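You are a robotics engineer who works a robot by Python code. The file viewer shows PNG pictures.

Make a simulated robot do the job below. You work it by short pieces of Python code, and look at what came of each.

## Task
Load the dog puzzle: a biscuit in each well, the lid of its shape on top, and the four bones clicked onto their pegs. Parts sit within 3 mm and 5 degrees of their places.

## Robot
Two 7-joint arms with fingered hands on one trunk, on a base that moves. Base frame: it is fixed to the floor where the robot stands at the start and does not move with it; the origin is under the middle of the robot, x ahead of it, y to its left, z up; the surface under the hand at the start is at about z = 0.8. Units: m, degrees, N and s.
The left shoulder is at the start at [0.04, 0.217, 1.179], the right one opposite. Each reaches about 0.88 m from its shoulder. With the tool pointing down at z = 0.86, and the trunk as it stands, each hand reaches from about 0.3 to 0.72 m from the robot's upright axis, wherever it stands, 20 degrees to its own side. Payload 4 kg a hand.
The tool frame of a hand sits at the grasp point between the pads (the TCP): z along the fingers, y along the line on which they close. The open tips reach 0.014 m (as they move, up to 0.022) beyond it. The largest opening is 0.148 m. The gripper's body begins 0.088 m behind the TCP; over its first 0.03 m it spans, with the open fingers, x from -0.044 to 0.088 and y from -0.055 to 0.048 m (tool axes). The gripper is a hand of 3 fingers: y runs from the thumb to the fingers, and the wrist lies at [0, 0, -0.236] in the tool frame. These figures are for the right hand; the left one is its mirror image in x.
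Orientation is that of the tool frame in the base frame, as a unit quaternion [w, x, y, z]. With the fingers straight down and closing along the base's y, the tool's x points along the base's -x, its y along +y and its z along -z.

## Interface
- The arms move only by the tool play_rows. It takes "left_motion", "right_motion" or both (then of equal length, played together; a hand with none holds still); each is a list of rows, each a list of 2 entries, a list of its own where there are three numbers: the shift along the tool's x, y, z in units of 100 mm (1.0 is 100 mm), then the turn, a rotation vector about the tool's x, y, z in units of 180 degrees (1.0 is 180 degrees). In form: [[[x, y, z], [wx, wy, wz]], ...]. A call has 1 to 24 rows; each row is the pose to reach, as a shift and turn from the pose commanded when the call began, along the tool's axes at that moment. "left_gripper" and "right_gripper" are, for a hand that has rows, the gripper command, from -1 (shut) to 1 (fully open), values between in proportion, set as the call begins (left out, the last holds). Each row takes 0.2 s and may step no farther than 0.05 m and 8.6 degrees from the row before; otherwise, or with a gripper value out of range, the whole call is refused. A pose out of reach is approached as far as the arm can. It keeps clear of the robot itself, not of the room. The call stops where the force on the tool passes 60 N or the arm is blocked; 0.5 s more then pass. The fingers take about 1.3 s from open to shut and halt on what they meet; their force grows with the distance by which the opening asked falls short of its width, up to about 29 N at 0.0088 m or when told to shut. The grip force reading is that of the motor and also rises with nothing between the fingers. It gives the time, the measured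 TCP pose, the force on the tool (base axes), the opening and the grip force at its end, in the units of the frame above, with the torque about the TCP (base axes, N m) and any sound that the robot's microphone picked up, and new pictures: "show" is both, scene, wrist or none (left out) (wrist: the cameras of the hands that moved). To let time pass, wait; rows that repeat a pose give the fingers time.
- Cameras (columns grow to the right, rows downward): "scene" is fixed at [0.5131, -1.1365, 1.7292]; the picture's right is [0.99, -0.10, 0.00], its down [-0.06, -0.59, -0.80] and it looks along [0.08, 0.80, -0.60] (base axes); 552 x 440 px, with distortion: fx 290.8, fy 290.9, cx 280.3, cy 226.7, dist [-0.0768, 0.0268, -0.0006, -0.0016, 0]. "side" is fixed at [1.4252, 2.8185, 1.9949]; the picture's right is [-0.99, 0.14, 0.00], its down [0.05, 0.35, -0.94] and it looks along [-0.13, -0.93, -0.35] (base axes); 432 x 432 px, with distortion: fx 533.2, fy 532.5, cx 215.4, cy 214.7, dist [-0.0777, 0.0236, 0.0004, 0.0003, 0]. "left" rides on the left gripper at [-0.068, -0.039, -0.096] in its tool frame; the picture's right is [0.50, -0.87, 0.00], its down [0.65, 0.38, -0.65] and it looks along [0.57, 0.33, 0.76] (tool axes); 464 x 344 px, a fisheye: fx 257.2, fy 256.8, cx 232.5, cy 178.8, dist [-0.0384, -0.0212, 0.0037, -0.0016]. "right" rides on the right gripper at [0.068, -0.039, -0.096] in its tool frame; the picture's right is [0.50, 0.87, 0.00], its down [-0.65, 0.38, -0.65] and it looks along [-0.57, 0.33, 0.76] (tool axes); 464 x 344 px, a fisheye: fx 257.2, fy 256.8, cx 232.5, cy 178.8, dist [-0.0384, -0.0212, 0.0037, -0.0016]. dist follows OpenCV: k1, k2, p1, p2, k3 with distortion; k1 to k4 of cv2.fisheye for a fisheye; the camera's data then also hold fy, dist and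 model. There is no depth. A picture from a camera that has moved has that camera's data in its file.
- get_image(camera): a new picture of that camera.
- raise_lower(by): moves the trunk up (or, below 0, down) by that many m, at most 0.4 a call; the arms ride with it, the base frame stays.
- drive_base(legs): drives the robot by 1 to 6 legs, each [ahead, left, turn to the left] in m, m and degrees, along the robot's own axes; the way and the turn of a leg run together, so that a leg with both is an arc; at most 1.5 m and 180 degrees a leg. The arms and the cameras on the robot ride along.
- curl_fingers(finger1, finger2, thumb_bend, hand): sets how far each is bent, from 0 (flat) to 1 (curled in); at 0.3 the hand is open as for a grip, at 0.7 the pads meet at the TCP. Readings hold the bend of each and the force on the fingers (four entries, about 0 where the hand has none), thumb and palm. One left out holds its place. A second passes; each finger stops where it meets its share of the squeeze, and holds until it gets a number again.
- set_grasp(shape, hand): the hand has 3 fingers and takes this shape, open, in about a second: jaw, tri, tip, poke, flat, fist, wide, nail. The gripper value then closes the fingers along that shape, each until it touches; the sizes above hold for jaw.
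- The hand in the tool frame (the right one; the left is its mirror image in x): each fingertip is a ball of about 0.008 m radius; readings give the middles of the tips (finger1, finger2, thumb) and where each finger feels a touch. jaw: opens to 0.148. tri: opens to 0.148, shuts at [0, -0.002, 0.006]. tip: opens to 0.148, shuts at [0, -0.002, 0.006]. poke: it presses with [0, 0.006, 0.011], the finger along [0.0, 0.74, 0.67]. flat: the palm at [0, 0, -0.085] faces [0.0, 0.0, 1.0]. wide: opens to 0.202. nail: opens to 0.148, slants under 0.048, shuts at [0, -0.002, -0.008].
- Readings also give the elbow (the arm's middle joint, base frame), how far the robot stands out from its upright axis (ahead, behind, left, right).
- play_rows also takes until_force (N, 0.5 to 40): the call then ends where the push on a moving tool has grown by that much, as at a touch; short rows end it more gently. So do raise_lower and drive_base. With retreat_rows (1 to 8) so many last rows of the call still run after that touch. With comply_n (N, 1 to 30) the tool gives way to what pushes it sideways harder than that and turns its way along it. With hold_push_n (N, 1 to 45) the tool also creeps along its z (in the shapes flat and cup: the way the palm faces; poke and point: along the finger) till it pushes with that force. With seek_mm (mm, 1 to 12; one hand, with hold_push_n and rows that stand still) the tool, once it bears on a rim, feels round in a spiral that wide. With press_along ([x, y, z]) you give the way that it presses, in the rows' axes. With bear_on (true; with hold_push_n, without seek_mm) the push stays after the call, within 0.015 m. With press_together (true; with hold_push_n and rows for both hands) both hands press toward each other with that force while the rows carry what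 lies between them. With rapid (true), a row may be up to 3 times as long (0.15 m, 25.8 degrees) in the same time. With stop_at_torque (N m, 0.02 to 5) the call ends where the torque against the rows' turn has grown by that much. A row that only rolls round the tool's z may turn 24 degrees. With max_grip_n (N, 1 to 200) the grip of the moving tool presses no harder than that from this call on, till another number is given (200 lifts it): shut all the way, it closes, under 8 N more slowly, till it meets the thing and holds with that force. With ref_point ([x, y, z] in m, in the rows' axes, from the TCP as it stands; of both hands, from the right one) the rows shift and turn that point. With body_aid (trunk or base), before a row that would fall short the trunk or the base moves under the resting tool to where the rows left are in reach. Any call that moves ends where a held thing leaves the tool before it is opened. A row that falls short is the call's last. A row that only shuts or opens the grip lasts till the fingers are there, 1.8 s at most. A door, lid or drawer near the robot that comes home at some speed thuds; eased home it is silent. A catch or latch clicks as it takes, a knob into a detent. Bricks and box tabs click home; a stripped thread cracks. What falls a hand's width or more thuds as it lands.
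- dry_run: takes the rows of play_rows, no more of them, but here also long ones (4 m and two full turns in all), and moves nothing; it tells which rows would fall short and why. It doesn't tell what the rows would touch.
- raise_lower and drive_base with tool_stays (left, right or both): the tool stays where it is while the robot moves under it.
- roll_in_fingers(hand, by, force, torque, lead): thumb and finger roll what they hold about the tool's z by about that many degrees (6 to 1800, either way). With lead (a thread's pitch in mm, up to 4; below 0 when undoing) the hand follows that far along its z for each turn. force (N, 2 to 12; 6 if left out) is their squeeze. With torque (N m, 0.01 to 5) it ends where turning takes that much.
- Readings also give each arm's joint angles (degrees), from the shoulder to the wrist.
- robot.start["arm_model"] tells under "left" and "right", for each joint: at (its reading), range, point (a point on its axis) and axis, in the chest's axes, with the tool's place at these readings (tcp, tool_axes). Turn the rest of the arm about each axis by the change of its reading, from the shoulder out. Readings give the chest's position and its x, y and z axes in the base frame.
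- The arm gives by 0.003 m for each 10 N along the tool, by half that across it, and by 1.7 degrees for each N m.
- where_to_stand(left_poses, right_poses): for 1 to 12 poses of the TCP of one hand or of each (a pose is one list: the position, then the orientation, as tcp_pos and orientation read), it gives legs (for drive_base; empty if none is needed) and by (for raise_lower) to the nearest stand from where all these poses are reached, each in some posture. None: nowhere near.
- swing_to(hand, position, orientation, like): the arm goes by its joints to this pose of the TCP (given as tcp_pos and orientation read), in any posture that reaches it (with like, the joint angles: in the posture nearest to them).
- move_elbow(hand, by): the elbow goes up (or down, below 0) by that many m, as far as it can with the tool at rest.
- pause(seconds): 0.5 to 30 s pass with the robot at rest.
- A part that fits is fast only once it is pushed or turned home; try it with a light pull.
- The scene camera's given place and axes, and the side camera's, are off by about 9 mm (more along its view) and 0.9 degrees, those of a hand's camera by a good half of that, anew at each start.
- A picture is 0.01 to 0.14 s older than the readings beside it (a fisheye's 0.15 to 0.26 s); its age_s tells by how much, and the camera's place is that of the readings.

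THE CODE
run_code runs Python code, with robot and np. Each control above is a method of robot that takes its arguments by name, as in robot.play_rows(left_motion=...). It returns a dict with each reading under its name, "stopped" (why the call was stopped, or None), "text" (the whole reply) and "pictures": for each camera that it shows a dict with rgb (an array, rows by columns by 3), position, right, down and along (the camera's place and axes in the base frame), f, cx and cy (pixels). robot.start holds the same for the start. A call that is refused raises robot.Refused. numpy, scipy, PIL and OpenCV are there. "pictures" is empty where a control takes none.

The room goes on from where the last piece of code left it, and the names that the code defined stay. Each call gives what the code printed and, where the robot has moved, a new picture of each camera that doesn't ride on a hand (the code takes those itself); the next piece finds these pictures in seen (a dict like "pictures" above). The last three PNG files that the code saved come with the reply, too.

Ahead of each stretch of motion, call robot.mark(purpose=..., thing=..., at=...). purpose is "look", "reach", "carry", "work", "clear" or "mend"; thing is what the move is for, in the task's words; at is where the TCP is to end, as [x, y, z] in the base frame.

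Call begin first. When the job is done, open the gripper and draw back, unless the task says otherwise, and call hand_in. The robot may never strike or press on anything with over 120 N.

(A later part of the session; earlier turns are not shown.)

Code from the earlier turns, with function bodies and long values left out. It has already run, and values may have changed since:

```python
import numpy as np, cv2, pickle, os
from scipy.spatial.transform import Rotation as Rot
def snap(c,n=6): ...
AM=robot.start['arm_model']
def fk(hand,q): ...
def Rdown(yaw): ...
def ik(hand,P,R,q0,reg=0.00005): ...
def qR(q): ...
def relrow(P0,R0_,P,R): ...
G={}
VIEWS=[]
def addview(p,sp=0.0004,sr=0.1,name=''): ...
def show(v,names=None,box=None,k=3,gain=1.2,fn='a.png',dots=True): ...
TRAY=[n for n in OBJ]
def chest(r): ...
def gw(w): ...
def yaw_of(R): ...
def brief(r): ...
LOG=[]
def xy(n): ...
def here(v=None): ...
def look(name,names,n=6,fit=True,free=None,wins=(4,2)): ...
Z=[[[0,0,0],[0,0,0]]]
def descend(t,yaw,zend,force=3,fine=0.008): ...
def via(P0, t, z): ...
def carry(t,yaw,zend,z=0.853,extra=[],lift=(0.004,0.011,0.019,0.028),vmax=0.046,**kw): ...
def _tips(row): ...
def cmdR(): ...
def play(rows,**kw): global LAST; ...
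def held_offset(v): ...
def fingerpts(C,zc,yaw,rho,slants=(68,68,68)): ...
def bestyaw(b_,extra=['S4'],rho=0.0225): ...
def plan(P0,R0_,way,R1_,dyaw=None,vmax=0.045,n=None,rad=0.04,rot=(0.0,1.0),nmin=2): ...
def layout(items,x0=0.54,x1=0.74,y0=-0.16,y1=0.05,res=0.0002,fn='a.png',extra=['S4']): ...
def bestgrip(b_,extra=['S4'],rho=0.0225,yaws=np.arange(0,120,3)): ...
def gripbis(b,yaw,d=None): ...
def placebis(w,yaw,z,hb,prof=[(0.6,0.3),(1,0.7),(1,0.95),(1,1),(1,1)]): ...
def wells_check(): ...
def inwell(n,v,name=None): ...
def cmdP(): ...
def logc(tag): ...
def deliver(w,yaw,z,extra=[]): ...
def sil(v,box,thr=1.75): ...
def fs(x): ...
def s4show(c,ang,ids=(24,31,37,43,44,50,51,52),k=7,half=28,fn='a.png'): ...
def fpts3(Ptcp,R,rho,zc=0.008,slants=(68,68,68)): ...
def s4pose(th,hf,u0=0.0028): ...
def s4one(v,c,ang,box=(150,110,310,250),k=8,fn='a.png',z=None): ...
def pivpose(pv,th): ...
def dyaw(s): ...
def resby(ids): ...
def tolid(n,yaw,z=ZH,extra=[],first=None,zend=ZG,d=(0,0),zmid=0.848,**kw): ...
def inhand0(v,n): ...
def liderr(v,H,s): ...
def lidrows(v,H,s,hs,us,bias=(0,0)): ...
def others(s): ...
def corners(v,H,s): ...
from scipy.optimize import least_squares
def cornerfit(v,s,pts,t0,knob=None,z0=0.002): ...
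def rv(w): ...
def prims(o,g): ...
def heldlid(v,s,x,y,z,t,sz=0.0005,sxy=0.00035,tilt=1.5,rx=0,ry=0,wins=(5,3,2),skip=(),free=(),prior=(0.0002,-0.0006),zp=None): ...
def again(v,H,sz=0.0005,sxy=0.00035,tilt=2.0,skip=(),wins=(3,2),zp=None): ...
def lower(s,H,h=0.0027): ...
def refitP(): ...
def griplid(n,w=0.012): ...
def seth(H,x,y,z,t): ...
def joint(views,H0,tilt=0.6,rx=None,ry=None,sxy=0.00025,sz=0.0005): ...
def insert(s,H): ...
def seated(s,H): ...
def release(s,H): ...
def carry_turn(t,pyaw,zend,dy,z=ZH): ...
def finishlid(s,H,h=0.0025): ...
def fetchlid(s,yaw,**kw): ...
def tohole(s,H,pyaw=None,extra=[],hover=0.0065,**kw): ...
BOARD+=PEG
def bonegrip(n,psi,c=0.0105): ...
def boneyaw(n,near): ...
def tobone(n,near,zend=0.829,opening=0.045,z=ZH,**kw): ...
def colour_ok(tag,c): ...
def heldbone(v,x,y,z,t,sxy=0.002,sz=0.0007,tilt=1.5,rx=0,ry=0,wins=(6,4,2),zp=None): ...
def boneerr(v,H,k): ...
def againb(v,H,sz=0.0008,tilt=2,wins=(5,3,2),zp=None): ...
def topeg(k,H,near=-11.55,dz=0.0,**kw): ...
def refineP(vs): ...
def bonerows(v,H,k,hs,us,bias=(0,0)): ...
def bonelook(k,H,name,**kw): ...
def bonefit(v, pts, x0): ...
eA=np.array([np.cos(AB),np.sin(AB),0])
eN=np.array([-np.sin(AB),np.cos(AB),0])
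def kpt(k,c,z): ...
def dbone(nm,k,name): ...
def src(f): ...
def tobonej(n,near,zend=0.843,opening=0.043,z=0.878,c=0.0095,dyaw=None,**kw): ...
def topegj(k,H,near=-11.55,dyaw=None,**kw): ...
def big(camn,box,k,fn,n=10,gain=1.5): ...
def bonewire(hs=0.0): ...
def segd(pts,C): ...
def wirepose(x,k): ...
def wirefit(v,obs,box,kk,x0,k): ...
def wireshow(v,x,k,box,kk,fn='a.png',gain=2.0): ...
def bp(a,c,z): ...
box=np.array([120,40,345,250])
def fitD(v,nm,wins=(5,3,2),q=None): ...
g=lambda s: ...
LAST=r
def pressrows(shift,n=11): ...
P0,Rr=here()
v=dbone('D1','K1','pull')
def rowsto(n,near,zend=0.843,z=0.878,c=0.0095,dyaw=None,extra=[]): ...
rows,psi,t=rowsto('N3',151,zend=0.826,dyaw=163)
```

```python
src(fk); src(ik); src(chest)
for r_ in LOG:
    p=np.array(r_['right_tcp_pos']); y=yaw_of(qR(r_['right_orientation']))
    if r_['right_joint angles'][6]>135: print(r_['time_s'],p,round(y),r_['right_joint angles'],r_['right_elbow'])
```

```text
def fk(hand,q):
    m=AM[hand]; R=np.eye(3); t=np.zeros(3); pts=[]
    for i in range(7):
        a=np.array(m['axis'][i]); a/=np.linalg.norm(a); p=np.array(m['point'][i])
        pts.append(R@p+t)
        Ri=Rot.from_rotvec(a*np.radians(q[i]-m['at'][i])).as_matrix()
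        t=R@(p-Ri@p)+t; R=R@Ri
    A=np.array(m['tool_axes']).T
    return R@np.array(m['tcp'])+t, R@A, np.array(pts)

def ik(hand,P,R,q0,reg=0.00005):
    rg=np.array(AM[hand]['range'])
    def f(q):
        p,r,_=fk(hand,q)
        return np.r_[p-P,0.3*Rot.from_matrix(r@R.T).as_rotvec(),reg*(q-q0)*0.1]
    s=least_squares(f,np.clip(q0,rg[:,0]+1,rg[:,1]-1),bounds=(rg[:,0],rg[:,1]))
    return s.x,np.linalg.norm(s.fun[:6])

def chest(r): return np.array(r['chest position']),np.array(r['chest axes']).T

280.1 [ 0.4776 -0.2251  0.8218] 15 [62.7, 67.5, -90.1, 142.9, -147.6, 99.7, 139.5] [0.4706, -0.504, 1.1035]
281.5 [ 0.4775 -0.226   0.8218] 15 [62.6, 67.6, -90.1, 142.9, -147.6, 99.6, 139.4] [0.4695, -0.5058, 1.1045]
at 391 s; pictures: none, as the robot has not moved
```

```python
C,A=chest(LAST); psi=boneyaw('N3',-29); t=bonegrip('N3',psi,0.0085)
Pc=A.T@(np.r_[t,0.826]-C); Rc=A.T@Rdown(psi); rg=np.array(AM['right']['range'])
def ikz(ez,q0):
    def f(q):
        p,r_,pts=fk('right',q); return np.r_[p-Pc,0.3*Rot.from_matrix(r_@Rc.T).as_rotvec(),(C+A@pts[3])[2]-ez]
    s=least_squares(f,q0); return s.x,np.linalg.norm(s.fun),C+A@fk('right',s.x)[2][3]
q0=np.array([65,45,-85,120,-140,105,170.])
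for ez in (1.02,1.05,1.08,1.11,1.14,1.17,1.2,1.23):
    q,e,el=ikz(ez,q0); print(ez,q.round(0),round(e,4),el.round(3))
print([ (r_['time_s'],r_['right_elbow']) for r_ in LOG[-12:]])
```

```text
1.02 [  56.   37.  -70.  120. -159.  126.  168.] 0.0 [ 0.537 -0.344  1.02 ]
1.05 [  63.   38.  -79.  120. -150.  116.  177.] 0.0 [ 0.55  -0.347  1.05 ]
1.08 [  70.   39.  -88.  120. -143.  107.  184.] 0.0 [ 0.562 -0.346  1.08 ]
1.11 [  77.   39.  -97.  120. -137.   98.  190.] 0.0 [ 0.571 -0.342  1.11 ]
1.14 [  83.   37. -106.  120. -131.   90.  196.] 0.0 [ 0.578 -0.334  1.14 ]
1.17 [  90.   36. -115.  120. -126.   81.  201.] 0.0 [ 0.583 -0.323  1.17 ]
1.2 [  96.   33. -123.  120. -122.   72.  205.] 0.0 [ 0.587 -0.307  1.2  ]
1.23 [ 101.   29. -132.  120. -117.   63.  210.] 0.0 [ 0.587 -0.287  1.23 ]
[(366.9, [0.2651, -0.5993, 1.2195]), (368.5, [0.2601, -0.602, 1.2214]), (373.6, [0.5635, -0.3585, 1.0962]), (374.8, [0.5638, -0.3585, 1.088]), (375.3, [0.5606, -0.3553, 1.0859]), (376.7, [0.5621, -0.3577, 1.0828]), (377.4, [0.5621, -0.3577, 1.0828]), (385.2, [0.2927, -0.5992, 1.2212]), (385.9, [0.2886, -0.5996, 1.2218]), (387.7, [0.2909, -0.5963, 1.2186]), (390.2, [0.2991, -0.5949, 1.2193]), (391.3, [0.2963, -0.594, 1.2202])]
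at 391 s; pictures: none, as the robot has not moved
```

```python
v=tobonej('N3',-29)
print(LAST['right_elbow'], np.degrees(Rot.from_matrix(Rdown(-29.15).T@qR(LAST['right_orientation'])).as_rotvec()).round(2))
show(v,None,None,3,gain=1.3,fn='a.png')
```

```text
stopped None; time_s 395.9; tcp_pos [0.548, -0.0685, 0.8433]; ft_force [-1.0, -0.1, 0.0]; moment [0.01, 0.04, 0.01]; width 0.0435; gripper_force 0.0; finger forces [0.0, 0.1, 0.1, 0.1, 0.0, 0.1]; fingertips [[0.0245, 0.0144, 0.0061], [-0.0246, 0.0145, 0.0061], [0.0002, -0.03, 0.0057]]; joint angles [61.2, 37.8, -73.6, 122.0, -153.8, 124.3, 172.6]; yaw -28.96 chest z 1.1838
   > right joints allow a turn about the tool's z of: [10.0, -360.0]
n 227 median|r| 0.18 >1px 0.057
[ 0.54806193 -0.066607    0.84333183] [ 0.54299457 -0.07509043] 150.8
[0.551, -0.3468, 1.0424] [ 0.11 -0.03 -0.19]
at 396 s; pictures: scene, side, a.png
```

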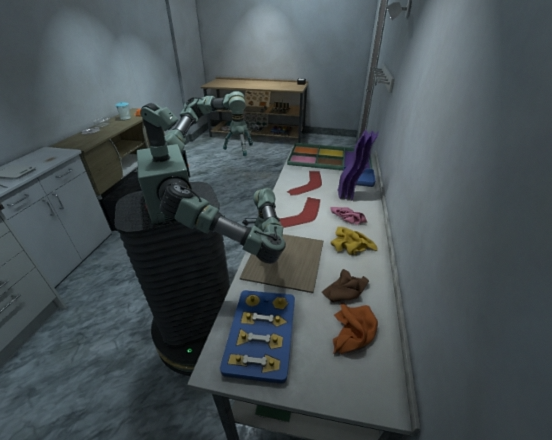

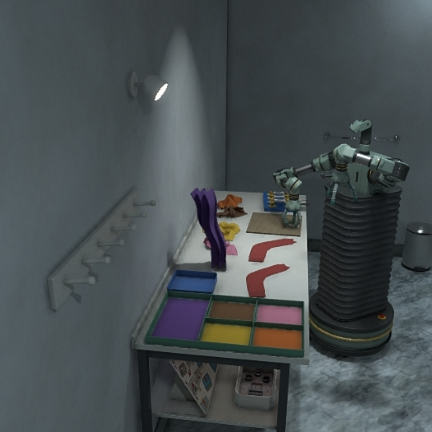

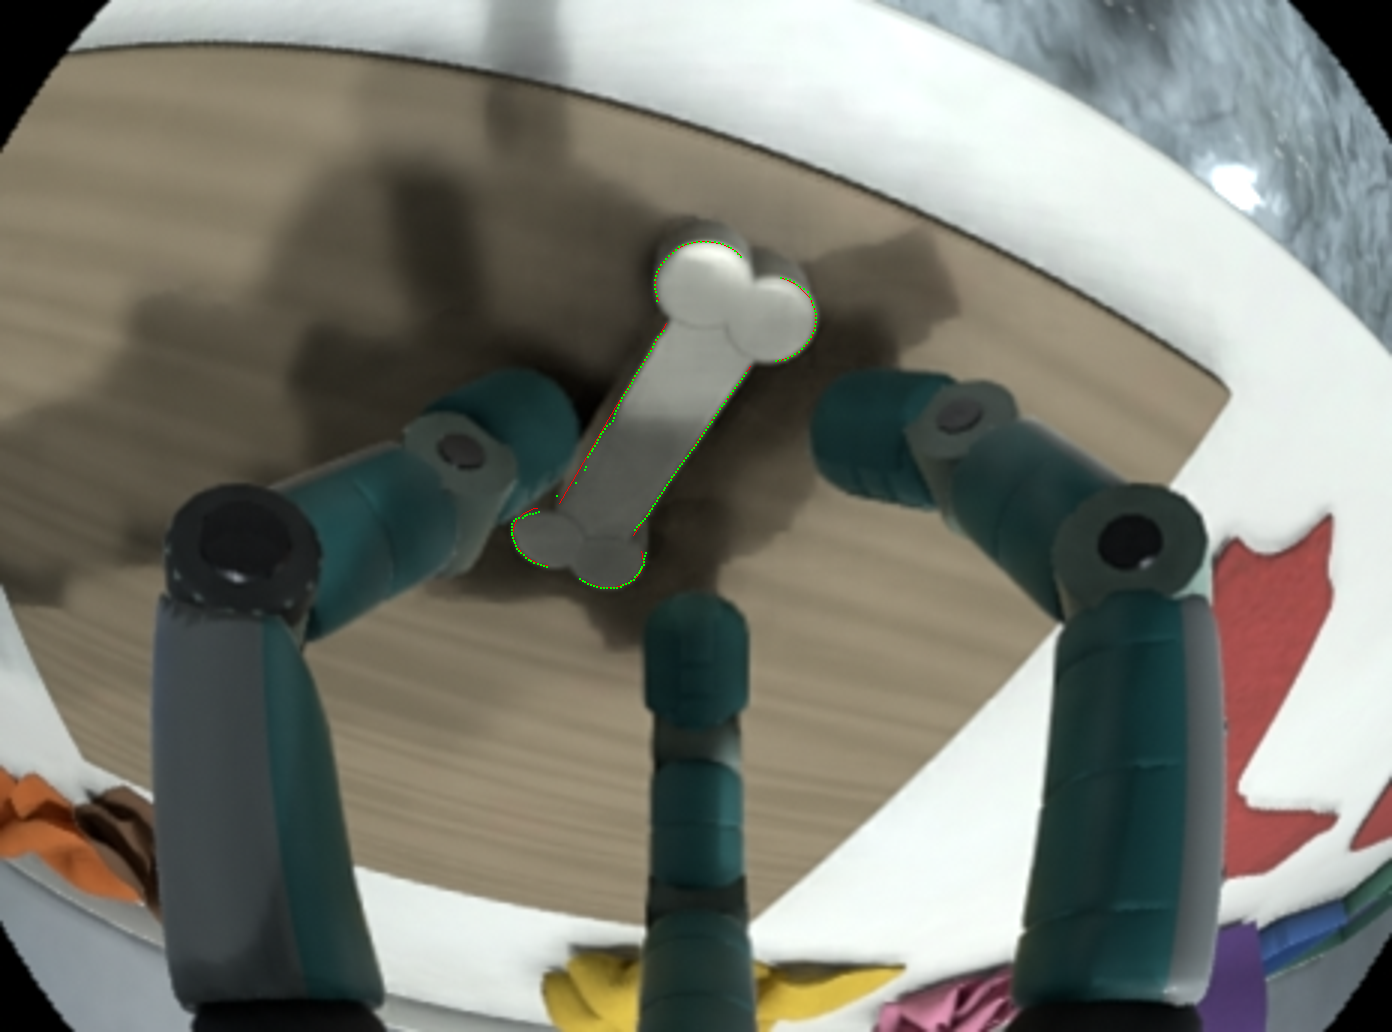

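```python
psi=boneyaw('N3',-29)+0.5; t=bonegrip('N3',psi,0.008)
r=descend(t,psi,0.8260,force=3,fine=0.002)
v=look('N3 down',TRAY,wins=(4,2)); q,tt=inhand0(v,'N3'); print(here()[0],q,tt)
show(v,['N3'],tuple(box),5,gain=1.6,fn='a.png')
```

```text
stopped None; time_s 397.3; tcp_pos [0.5463, -0.0697, 0.8271]; ft_force [0.7, -0.7, 1.0]; moment [0.01, 0.03, -0.02]; width 0.0435; gripper_force 0.0; finger forces [0.1, 0.1, 0.0, 0.0, 0.0, 0.0]; fingertips [[0.0245, 0.0144, 0.0061], [-0.0246, 0.0145, 0.0061], [0.0002, -0.03, 0.0057]]; joint angles [59.1, 37.8, -74.1, 121.2, -155.2, 122.5, 172.7]; yaw -28.96 chest z 1.1838
   > right joints allow a turn about the tool's z of: [0.0, -360.0]
n 229 median|r| 0.265 >1px 0.017
[ 0.54622223 -0.06852326  0.82706666] [ 0.00038721 -0.00730844 -0.00299304] 179.9411819617032
at 397 s; pictures: scene, side, a.png
```

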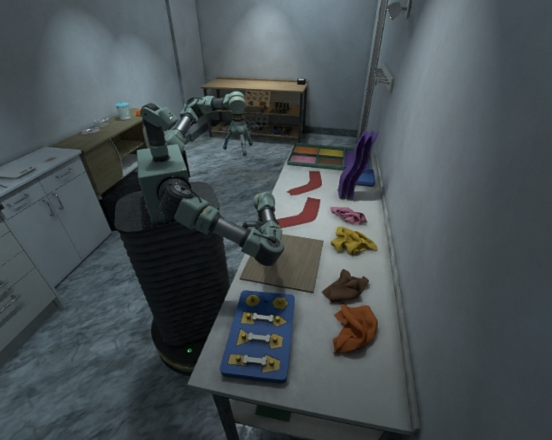

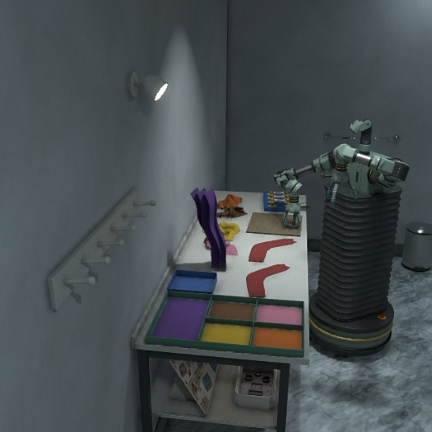

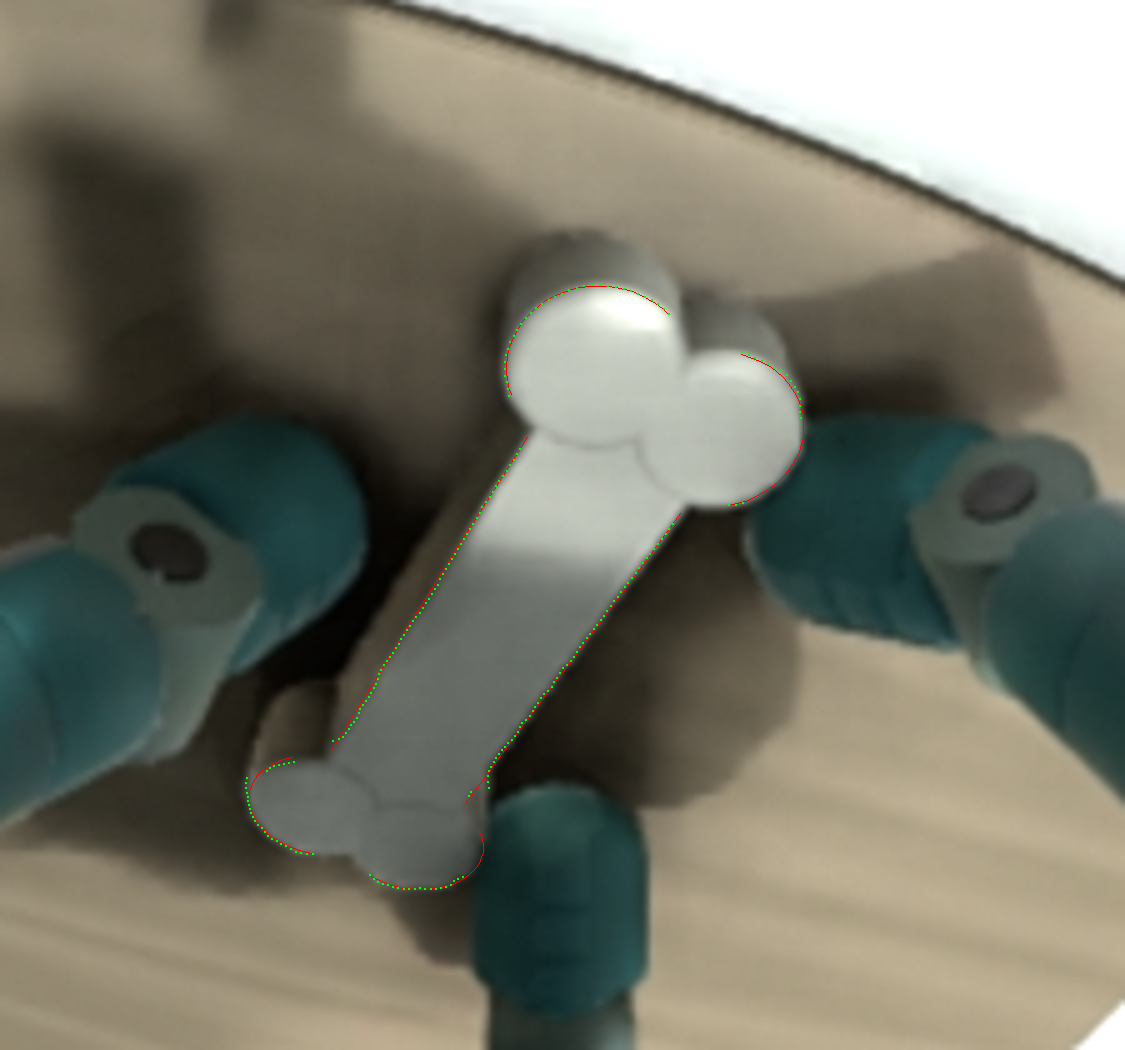

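```python
P0,Rr=here()
r=play([relrow(P0,Rr,P0+[0,0,-0.0011],Rr)])
v=look('N3 down2',TRAY,wins=(4,2)); q,tt=inhand0(v,'N3'); print(here()[0],q,tt)
if -0.0027<q[2]<-0.0005:
    r=play(Z,right_gripper=gw(0.026))
    v=addview(snap('right',8),sp=0.0006,sr=0.15,name='N3 touch'); v['tips']=np.array(LAST['right_fingertips'])
    H=heldbone(v,q[0],-0.0063,q[2]+0.002,0,sz=0.0015,tilt=3)
    show(v,[H],tuple(box),5,gain=1.6,fn='a.png')
```

```text
stopped None; time_s 397.6; tcp_pos [0.5464, -0.0698, 0.8271]; ft_force [-0.3, -0.3, -0.1]; moment [-0.01, -0.02, 0.01]; width 0.0435; gripper_force 0.1; finger forces [0.1, 0.0, 0.1, 0.1, 0.0, 0.1]; fingertips [[0.0245, 0.0144, 0.0061], [-0.0246, 0.0145, 0.0061], [0.0002, -0.03, 0.0057]]; joint angles [59.1, 37.8, -74.1, 121.2, -155.2, 122.5, 172.7]; yaw -28.96 chest z 1.1838
   > right joints allow a turn about the tool's z of: [0.0, -360.0]
n 233 median|r| 0.282 >1px 0.021
[ 0.5466058  -0.06864113  0.82624939] [-1.39776800e-05 -7.39179508e-03 -2.17773973e-03] 179.88623266443292
stopped None; time_s 399.2; tcp_pos [0.5461, -0.07, 0.8268]; ft_force [-0.2, -0.4, 0.0]; moment [0.02, 0.03, 0.02]; width 0.0251; gripper_force 2.8; finger forces [2.3, 2.2, 0.0, 0.0, 4.5, 0.0]; fingertips [[0.01, 0.0087, 0.0039], [-0.01, 0.0096, 0.0016], [-0.0005, -0.0194, 0.0048]]; joint angles [59.0, 37.8, -74.1, 121.2, -155.2, 122.5, 172.8]; yaw -28.96 chest z 1.1838
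   > left_mean force: [-0.02, -0.14, 0.07]
   > right_mean force: [0.18, -0.04, 0.0]
   > right_touch: [[0.0104, 0.0029, 0.0028], [-0.0104, 0.003, 0.0038], [0.0004, -0.0135, 0.0047]]
   > right joints allow a turn about the tool's z of: [0.0, -360.0]
n 116 median|r| 0.147 >1px 0.078
HN79 x=-0.20 y=-5.27 z=0.59 t=0.36 rx=0.81 ry=-0.61
at 399 s; pictures: scene, side, a.png
```

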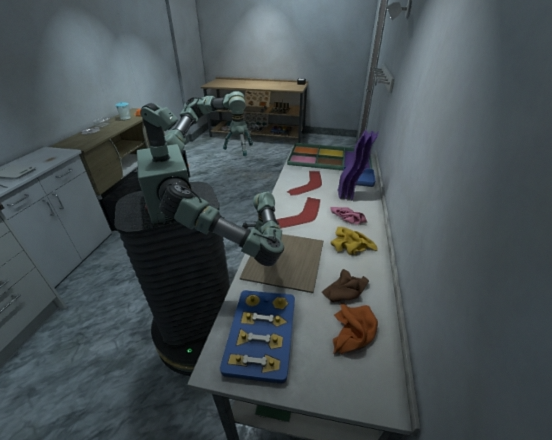

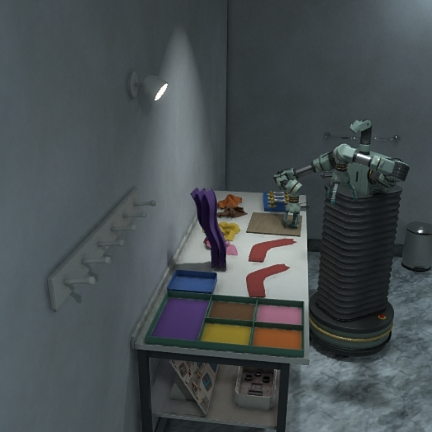

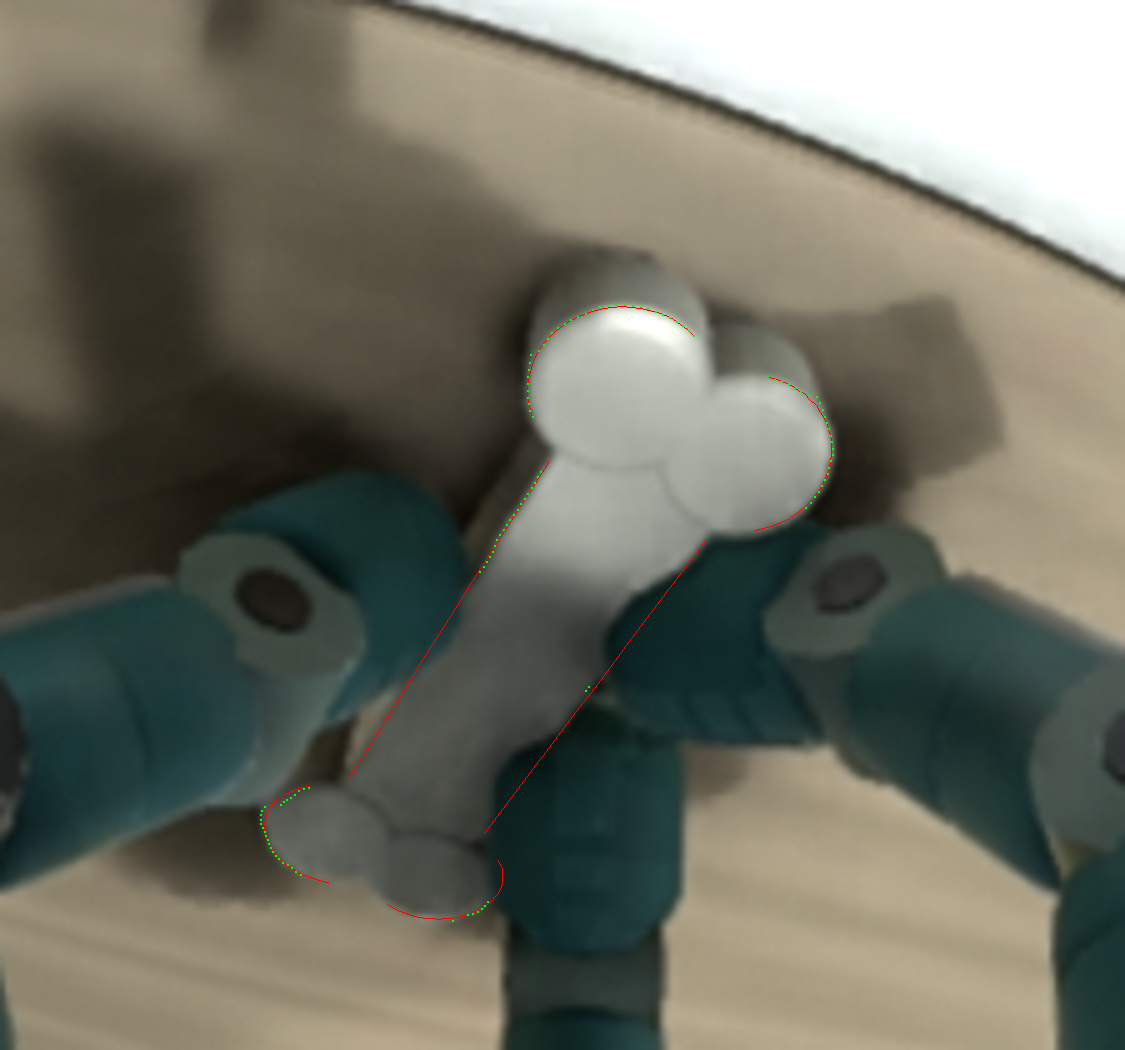

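```python
TRAY.remove('N3')
r=play(Z,right_gripper=gw(0.0218),max_grip_n=6)
v=addview(snap('right',8),sp=0.0006,sr=0.15,name='N3 grip'); v['tips']=np.array(LAST['right_fingertips'])
H=againb(v,H,sz=0.0015,tilt=4)
show(v,[H],tuple(box),5,gain=1.6,fn='a.png')
```

```text
stopped None; time_s 400.0; tcp_pos [0.5461, -0.07, 0.827]; ft_force [1.0, 0.0, 0.1]; moment [-0.01, 0.0, 0.02]; width 0.0211; gripper_force 2.6; finger forces [2.5, 2.4, 0.1, 0.0, 4.9, 0.0]; fingertips [[0.0097, 0.0093, 0.0041], [-0.01, 0.0082, 0.0028], [-0.0002, -0.018, 0.0055]]; joint angles [59.0, 37.8, -74.1, 121.2, -155.2, 122.5, 172.8]; yaw -28.96 chest z 1.1838
   > left_mean force: [-0.07, 0.03, -0.02]
   > right_mean force: [-0.11, 0.04, 0.28]
   > right_touch: [[0.0102, 0.0035, 0.0038], [-0.01, 0.0037, 0.0029], [0.0003, -0.0129, 0.0063]]
   > right joints allow a turn about the tool's z of: [0.0, -360.0]
n 121 median|r| 0.135 >1px 0.033
HN80 x=-0.29 y=-4.99 z=-1.00 t=0.47 rx=1.85 ry=-0.22
at 400 s; pictures: scene, side, a.png
```

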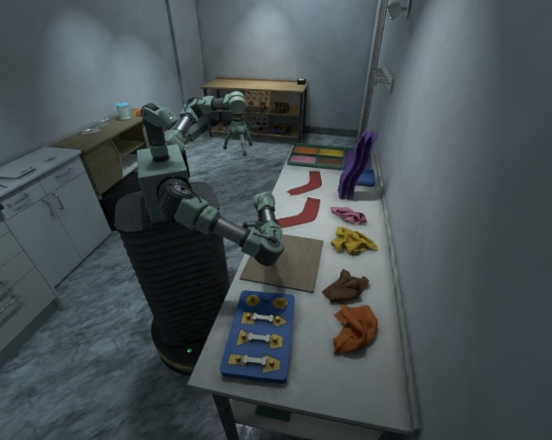

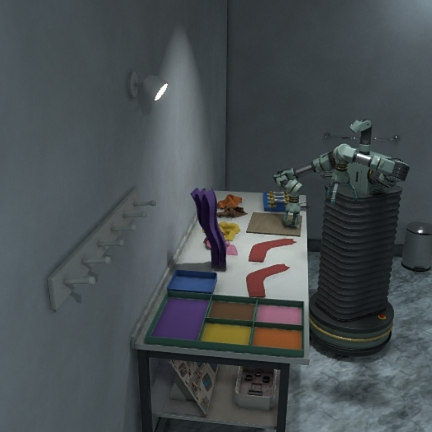

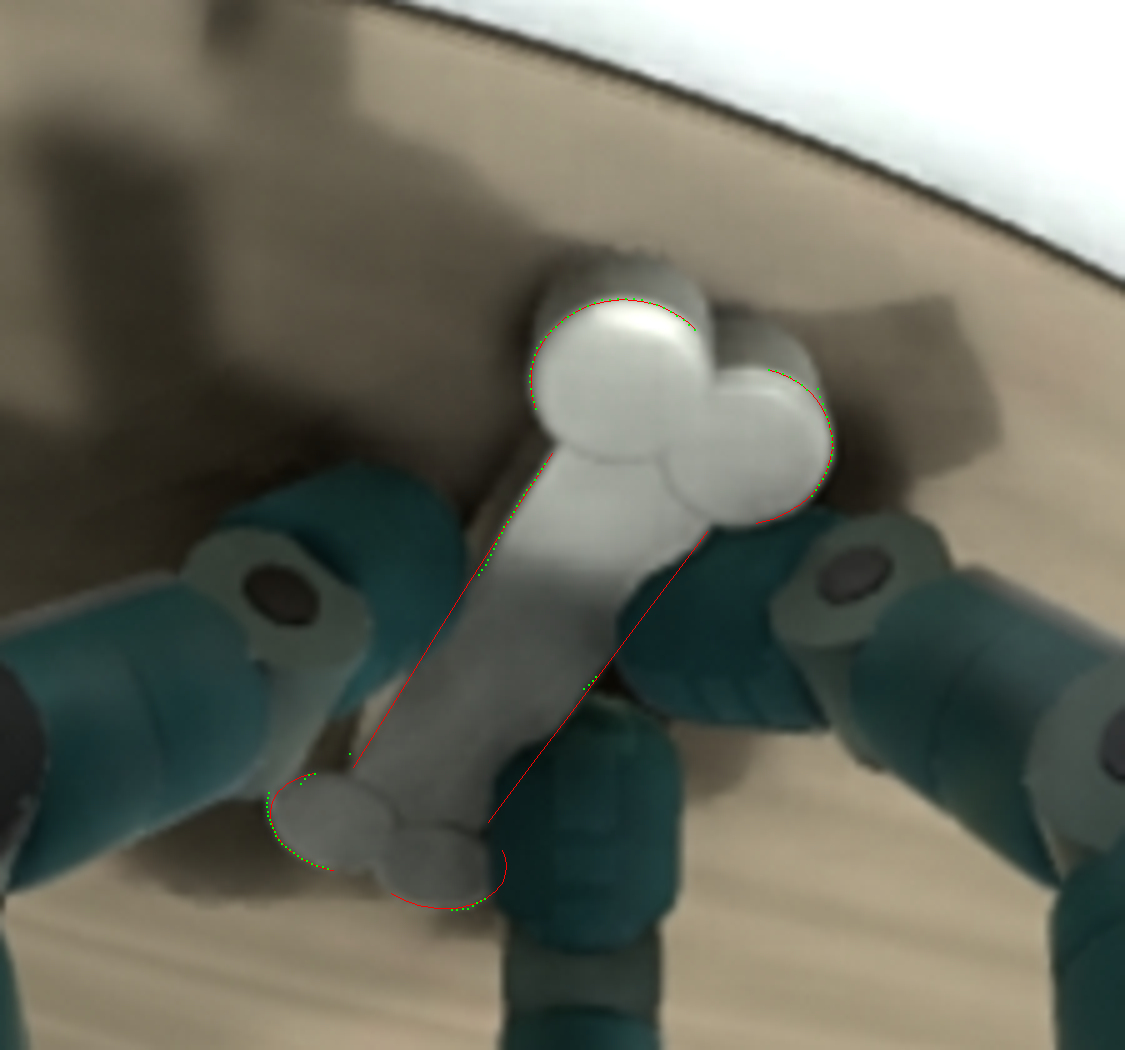

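```python
r=robot.pause(seconds=2.0); LAST=r; brief(r)
v=addview(snap('right',8),sp=0.0006,sr=0.15,name='N3 grip wait'); v['tips']=np.array(LAST['right_fingertips'])
H=againb(v,H,sz=0.0015,tilt=4)
show(v,[H],tuple(box),5,gain=1.6,fn='a.png')
```

```text
stopped None; time_s 402.0; tcp_pos [0.5462, -0.0699, 0.8271]; ft_force [-0.6, -0.6, 0.7]; moment [-0.03, 0.01, -0.03]; width 0.0221; gripper_force 1.4; finger forces [1.3, 1.2, 0.1, 0.1, 2.5, 0.1]; fingertips [[0.0126, 0.0103, 0.0053], [-0.014, 0.0093, 0.0053], [0.0001, -0.0182, 0.0062]]; joint angles [59.1, 37.8, -74.1, 121.2, -155.2, 122.5, 172.8]; yaw -28.96 chest z 1.1838
   > left_mean force: [-0.13, 0.12, 0.01]
   > right_mean force: [-0.05, 0.12, 0.21]
   > right_touch: [[0.0126, 0.0031, 0.0049], [-0.0142, 0.0027, 0.0052], [0.0001, -0.0125, 0.0062]]
n 138 median|r| 0.13 >1px 0.058
HN81 x=-0.15 y=-4.76 z=-1.57 t=0.13 rx=-1.46 ry=-0.09
at 402 s; pictures: scene, side, a.png
```

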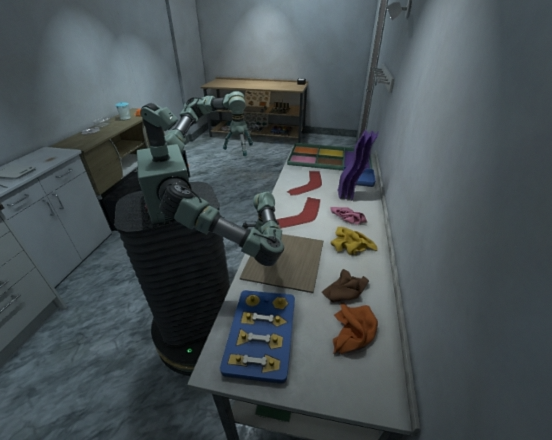

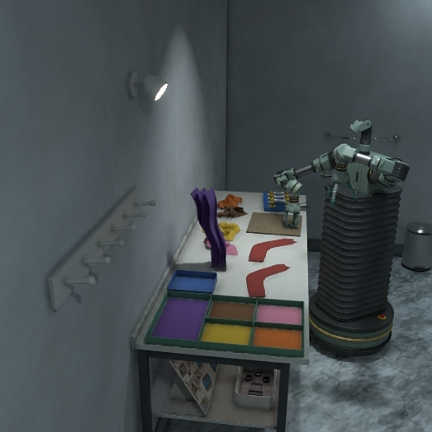

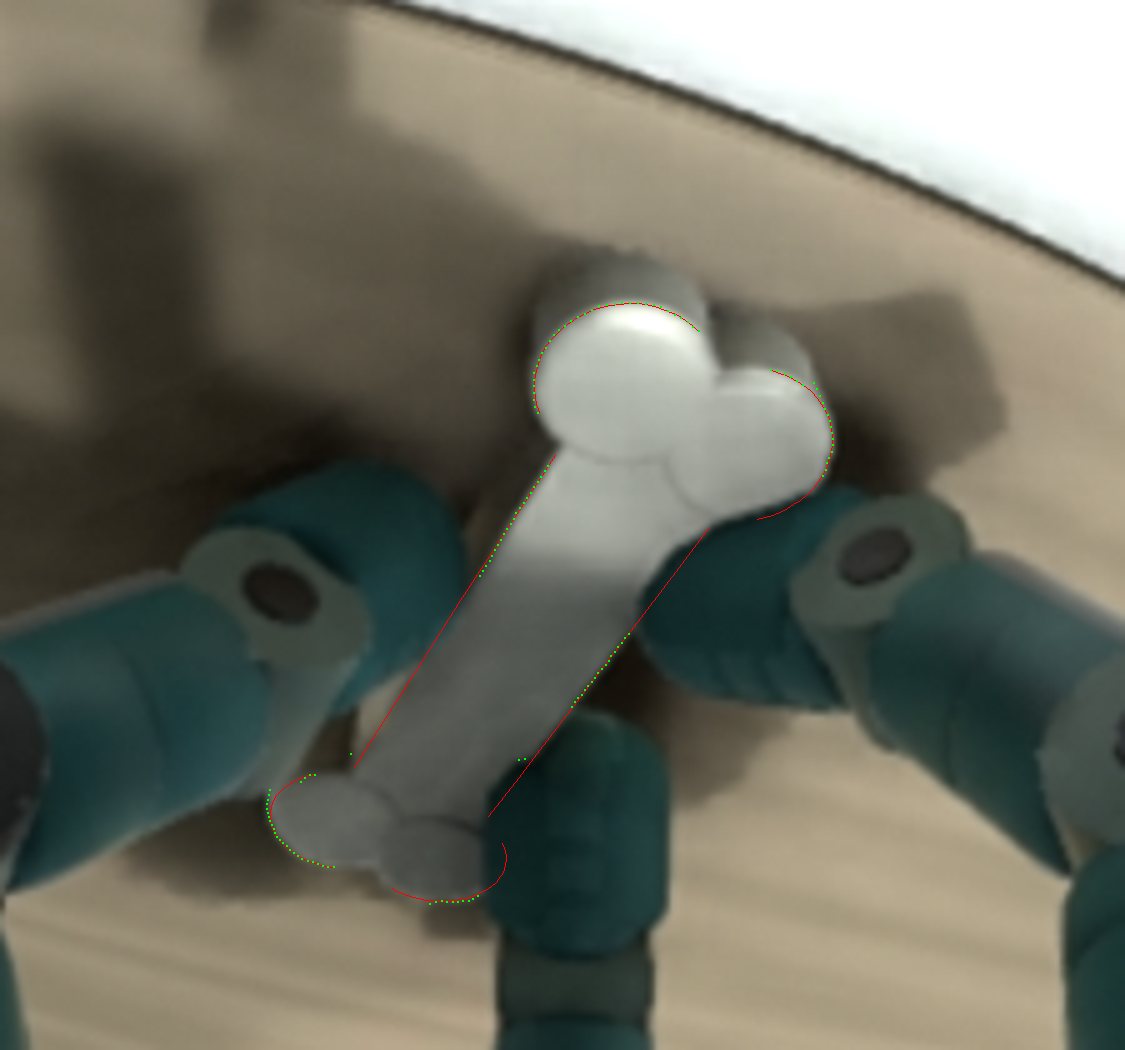

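```python
G[H+'.z']-=0.0004
H=topegj('K0',H)
```

```text
stopped None; time_s 406.9; tcp_pos [0.5348, -0.4091, 0.8567]; ft_force [0.4, -0.1, 0.3]; moment [-0.02, 0.01, 0.0]; width 0.0221; gripper_force 0.6; finger forces [0.9, 0.9, 0.1, 0.0, 1.9, 0.1]; fingertips [[0.0153, 0.0092, 0.0056], [-0.0147, 0.0098, 0.0049], [0.0001, -0.0182, 0.0062]]; joint angles [44.2, 96.2, -67.5, 125.3, -123.4, 80.4, 128.7]; yaw -11.59 chest z 1.1843
   > right_touch: [[0.0151, 0.0034, 0.0053], [-0.0148, 0.0026, 0.0047], [-0.0001, -0.0131, 0.0064]]
   > right joints allow a turn about the tool's z of: [40.0, -300.0]
n 475 median|r| 0.128 >1px 0.015
hover actual - commanded mm [ 0.2  0.2 -0.3] reading - commanded [ 0.7 -0.4 -0.5]
n 112 median|r| 0.197 >1px 0.071
HN82 x=-0.27 y=-4.75 z=-2.53 t=1.02 rx=-1.65 ry=0.76
bone error along/across mm [0.21 0.78] deg 0.91 bottom over board 12.7 lean along/across [0.4 1.4]
at 407 s; pictures: scene, side, a.png, b.png
```

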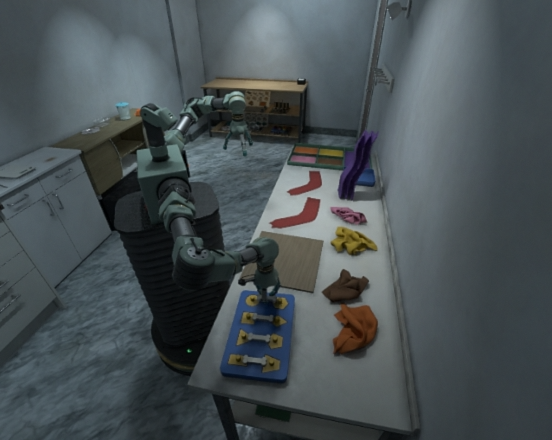

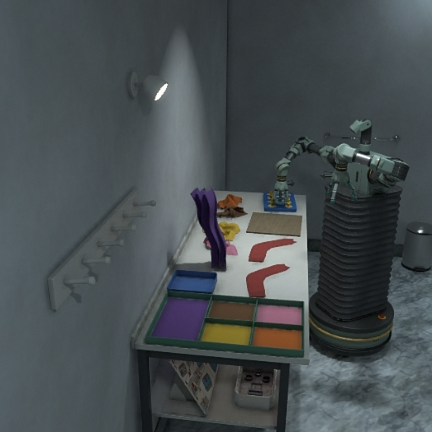

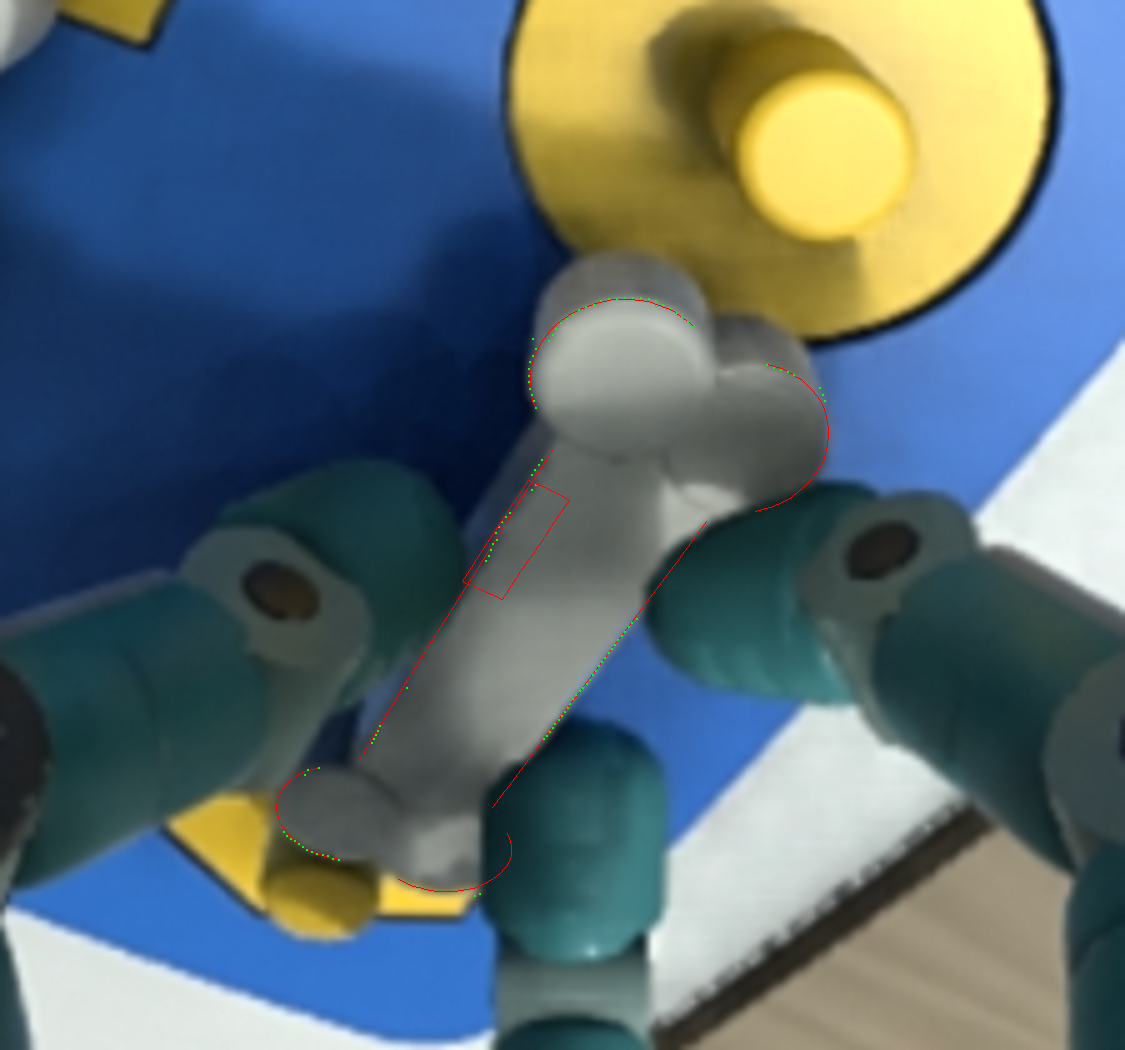

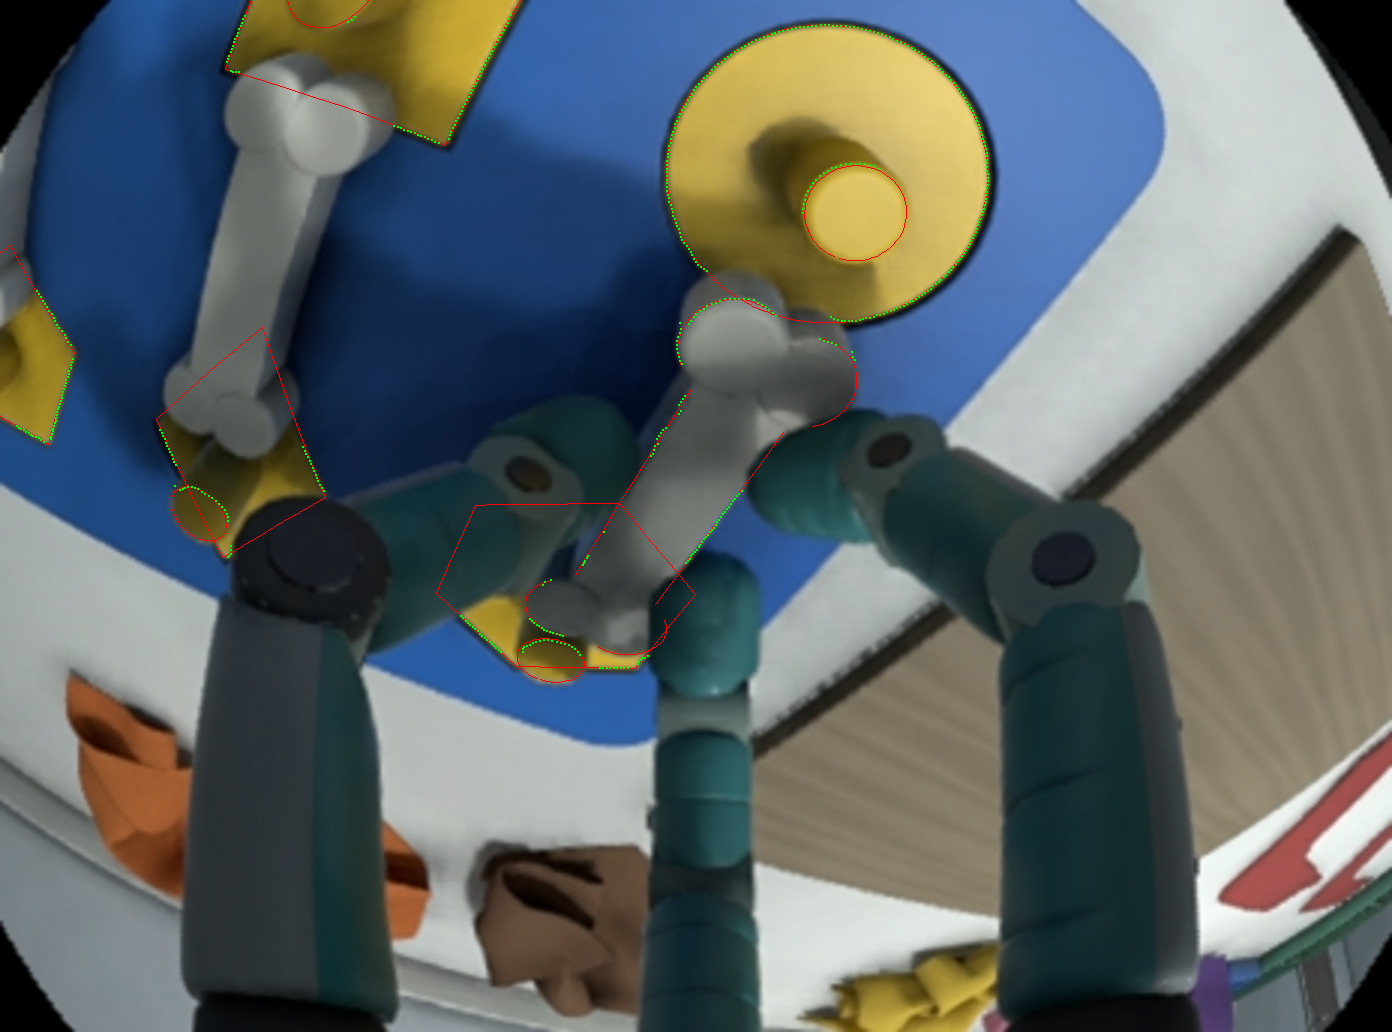

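```python
v=VIEWS[-1]
robot.mark(purpose='carry',thing='bone',at=[float(a) for a in kpt('K0',0.005,0.843)])
r=play(bonerows(v,H,'K0',[0.0115,0.0104],[0.7,1.0],bias=-0.0006*eN[:2]))
H=bonelook('K0',H,'low',sz=0.001,tilt=4); v=VIEWS[-1]
show(v,[H,'K0'],tuple(box),5,gain=1.6,fn='a.png')
```

```text
bone error along/across mm [0.21 0.78] deg 0.91 bottom over board 12.7 lean along/across [0.4 1.4]
stopped None; time_s 407.7; tcp_pos [0.5335, -0.411, 0.855]; ft_force [-0.4, -0.6, -0.4]; moment [0.0, -0.02, -0.02]; width 0.0212; gripper_force 0.6; finger forces [1.0, 1.0, 0.0, 0.0, 2.1, 0.0]; fingertips [[0.0144, 0.0099, 0.0049], [-0.0146, 0.0101, 0.005], [0.0001, -0.0182, 0.0062]]; joint angles [44.0, 97.0, -68.4, 125.0, -122.1, 77.7, 129.3]; yaw -12.17 chest z 1.1843
   > right_touch: [[0.0142, 0.0035, 0.0047], [-0.015, 0.0035, 0.0059], [-0.0002, -0.0125, 0.0059]]
   > right joints allow a turn about the tool's z of: [40.0, -300.0]
n 480 median|r| 0.119 >1px 0.019
n 110 median|r| 0.181 >1px 0.009
HN83 x=-0.02 y=-4.67 z=-3.18 t=0.95 rx=-2.81 ry=0.48
bone error along/across mm [-0.38 -0.24] deg 0.27 bottom over board 10.6 lean along/across [0.2 1.4]
[ 0.53332182 -0.40947169  0.85553557]
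at 408 s; pictures: scene, side, a.png
```

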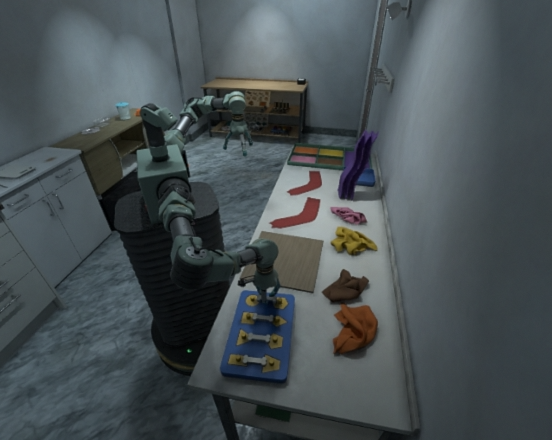

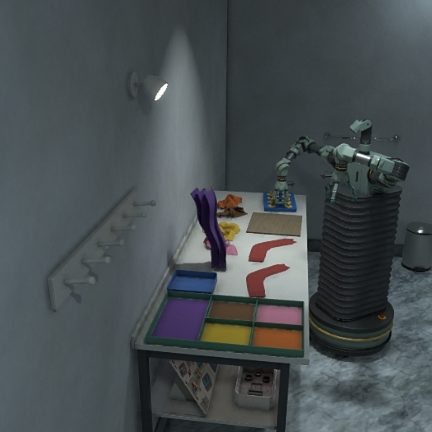

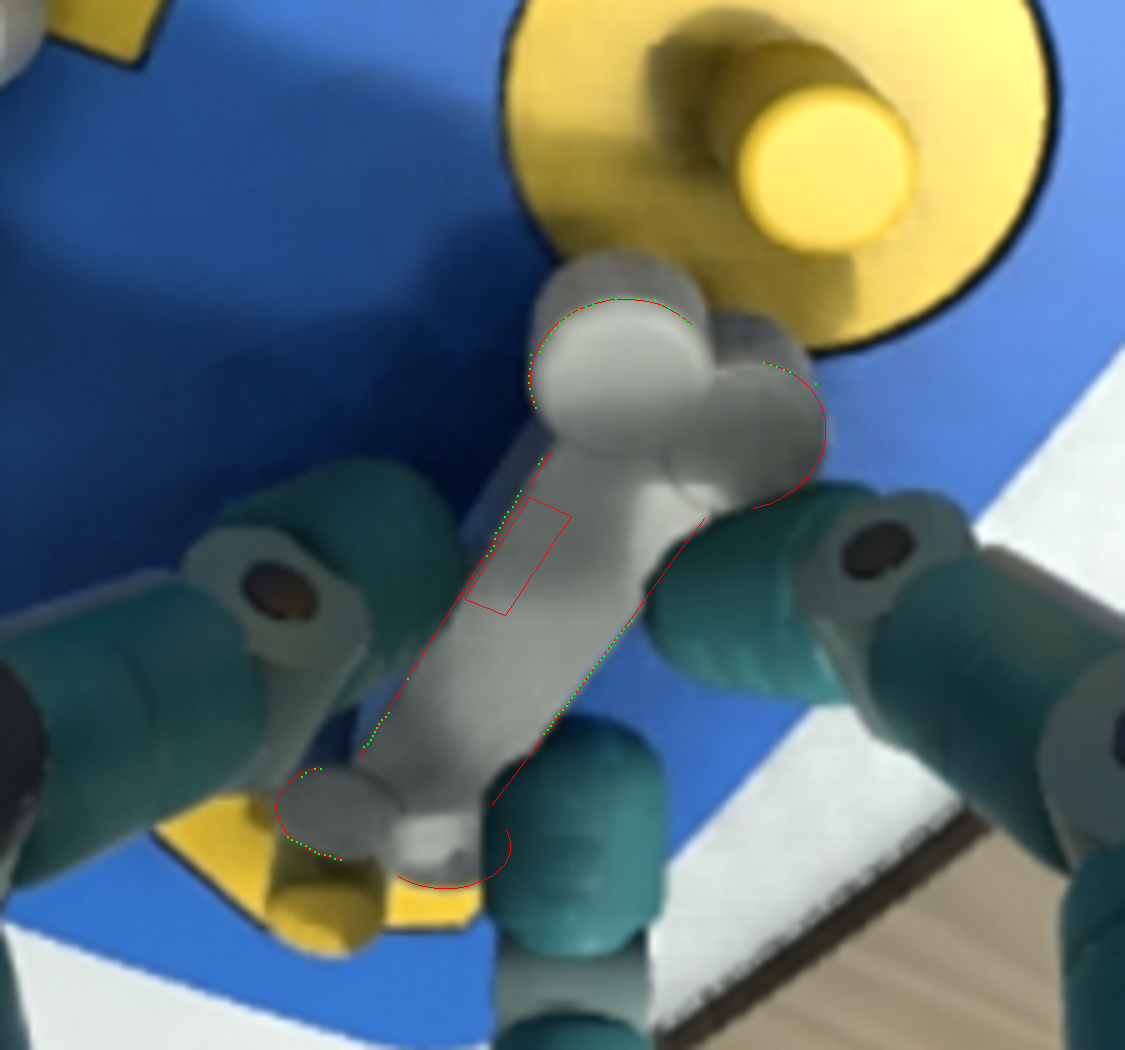

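```python
P0,Rr=here()
r=play([relrow(P0,Rr,P0+[0,0,-dz]+0.0003*eA,Rr) for dz in (0.0008,0.002,0.0036,0.0056,0.0076)],until_force=2.5)
H=bonelook('K0',H,'on',sz=0.0015,tilt=4); v=VIEWS[-1]
show(v,[H,'K0'],tuple(box),5,gain=1.6,fn='a.png')
```

```text
stopped None; time_s 409.2; tcp_pos [0.5339, -0.4087, 0.8469]; ft_force [-0.6, -0.3, -0.6]; moment [0.02, -0.02, 0.01]; width 0.0214; gripper_force 0.4; finger forces [0.5, 0.6, 0.0, 0.1, 1.2, 0.1]; fingertips [[0.0143, 0.0109, 0.005], [-0.0154, 0.01, 0.0055], [0.0005, -0.0207, 0.0075]]; joint angles [43.4, 96.4, -69.1, 124.7, -122.7, 76.5, 130.1]; yaw -12.17 chest z 1.1843
   > right_touch: [[0.0151, 0.0034, 0.005], [-0.0153, 0.0024, 0.0067], [-0.0005, -0.0127, 0.0076]]
   > right joints allow a turn about the tool's z of: [40.0, -300.0]
n 492 median|r| 0.136 >1px 0.01
n 142 median|r| 0.188 >1px 0.028
HN84 x=-0.40 y=-5.12 z=-2.65 t=0.10 rx=-2.21 ry=1.44
bone error along/across mm [-0.63 -0.65] deg -0.65 bottom over board 4.4 lean along/across [0.8 0.8]
[ 0.53357567 -0.40962593  0.84889992]
at 409 s; pictures: scene, side, a.png
```

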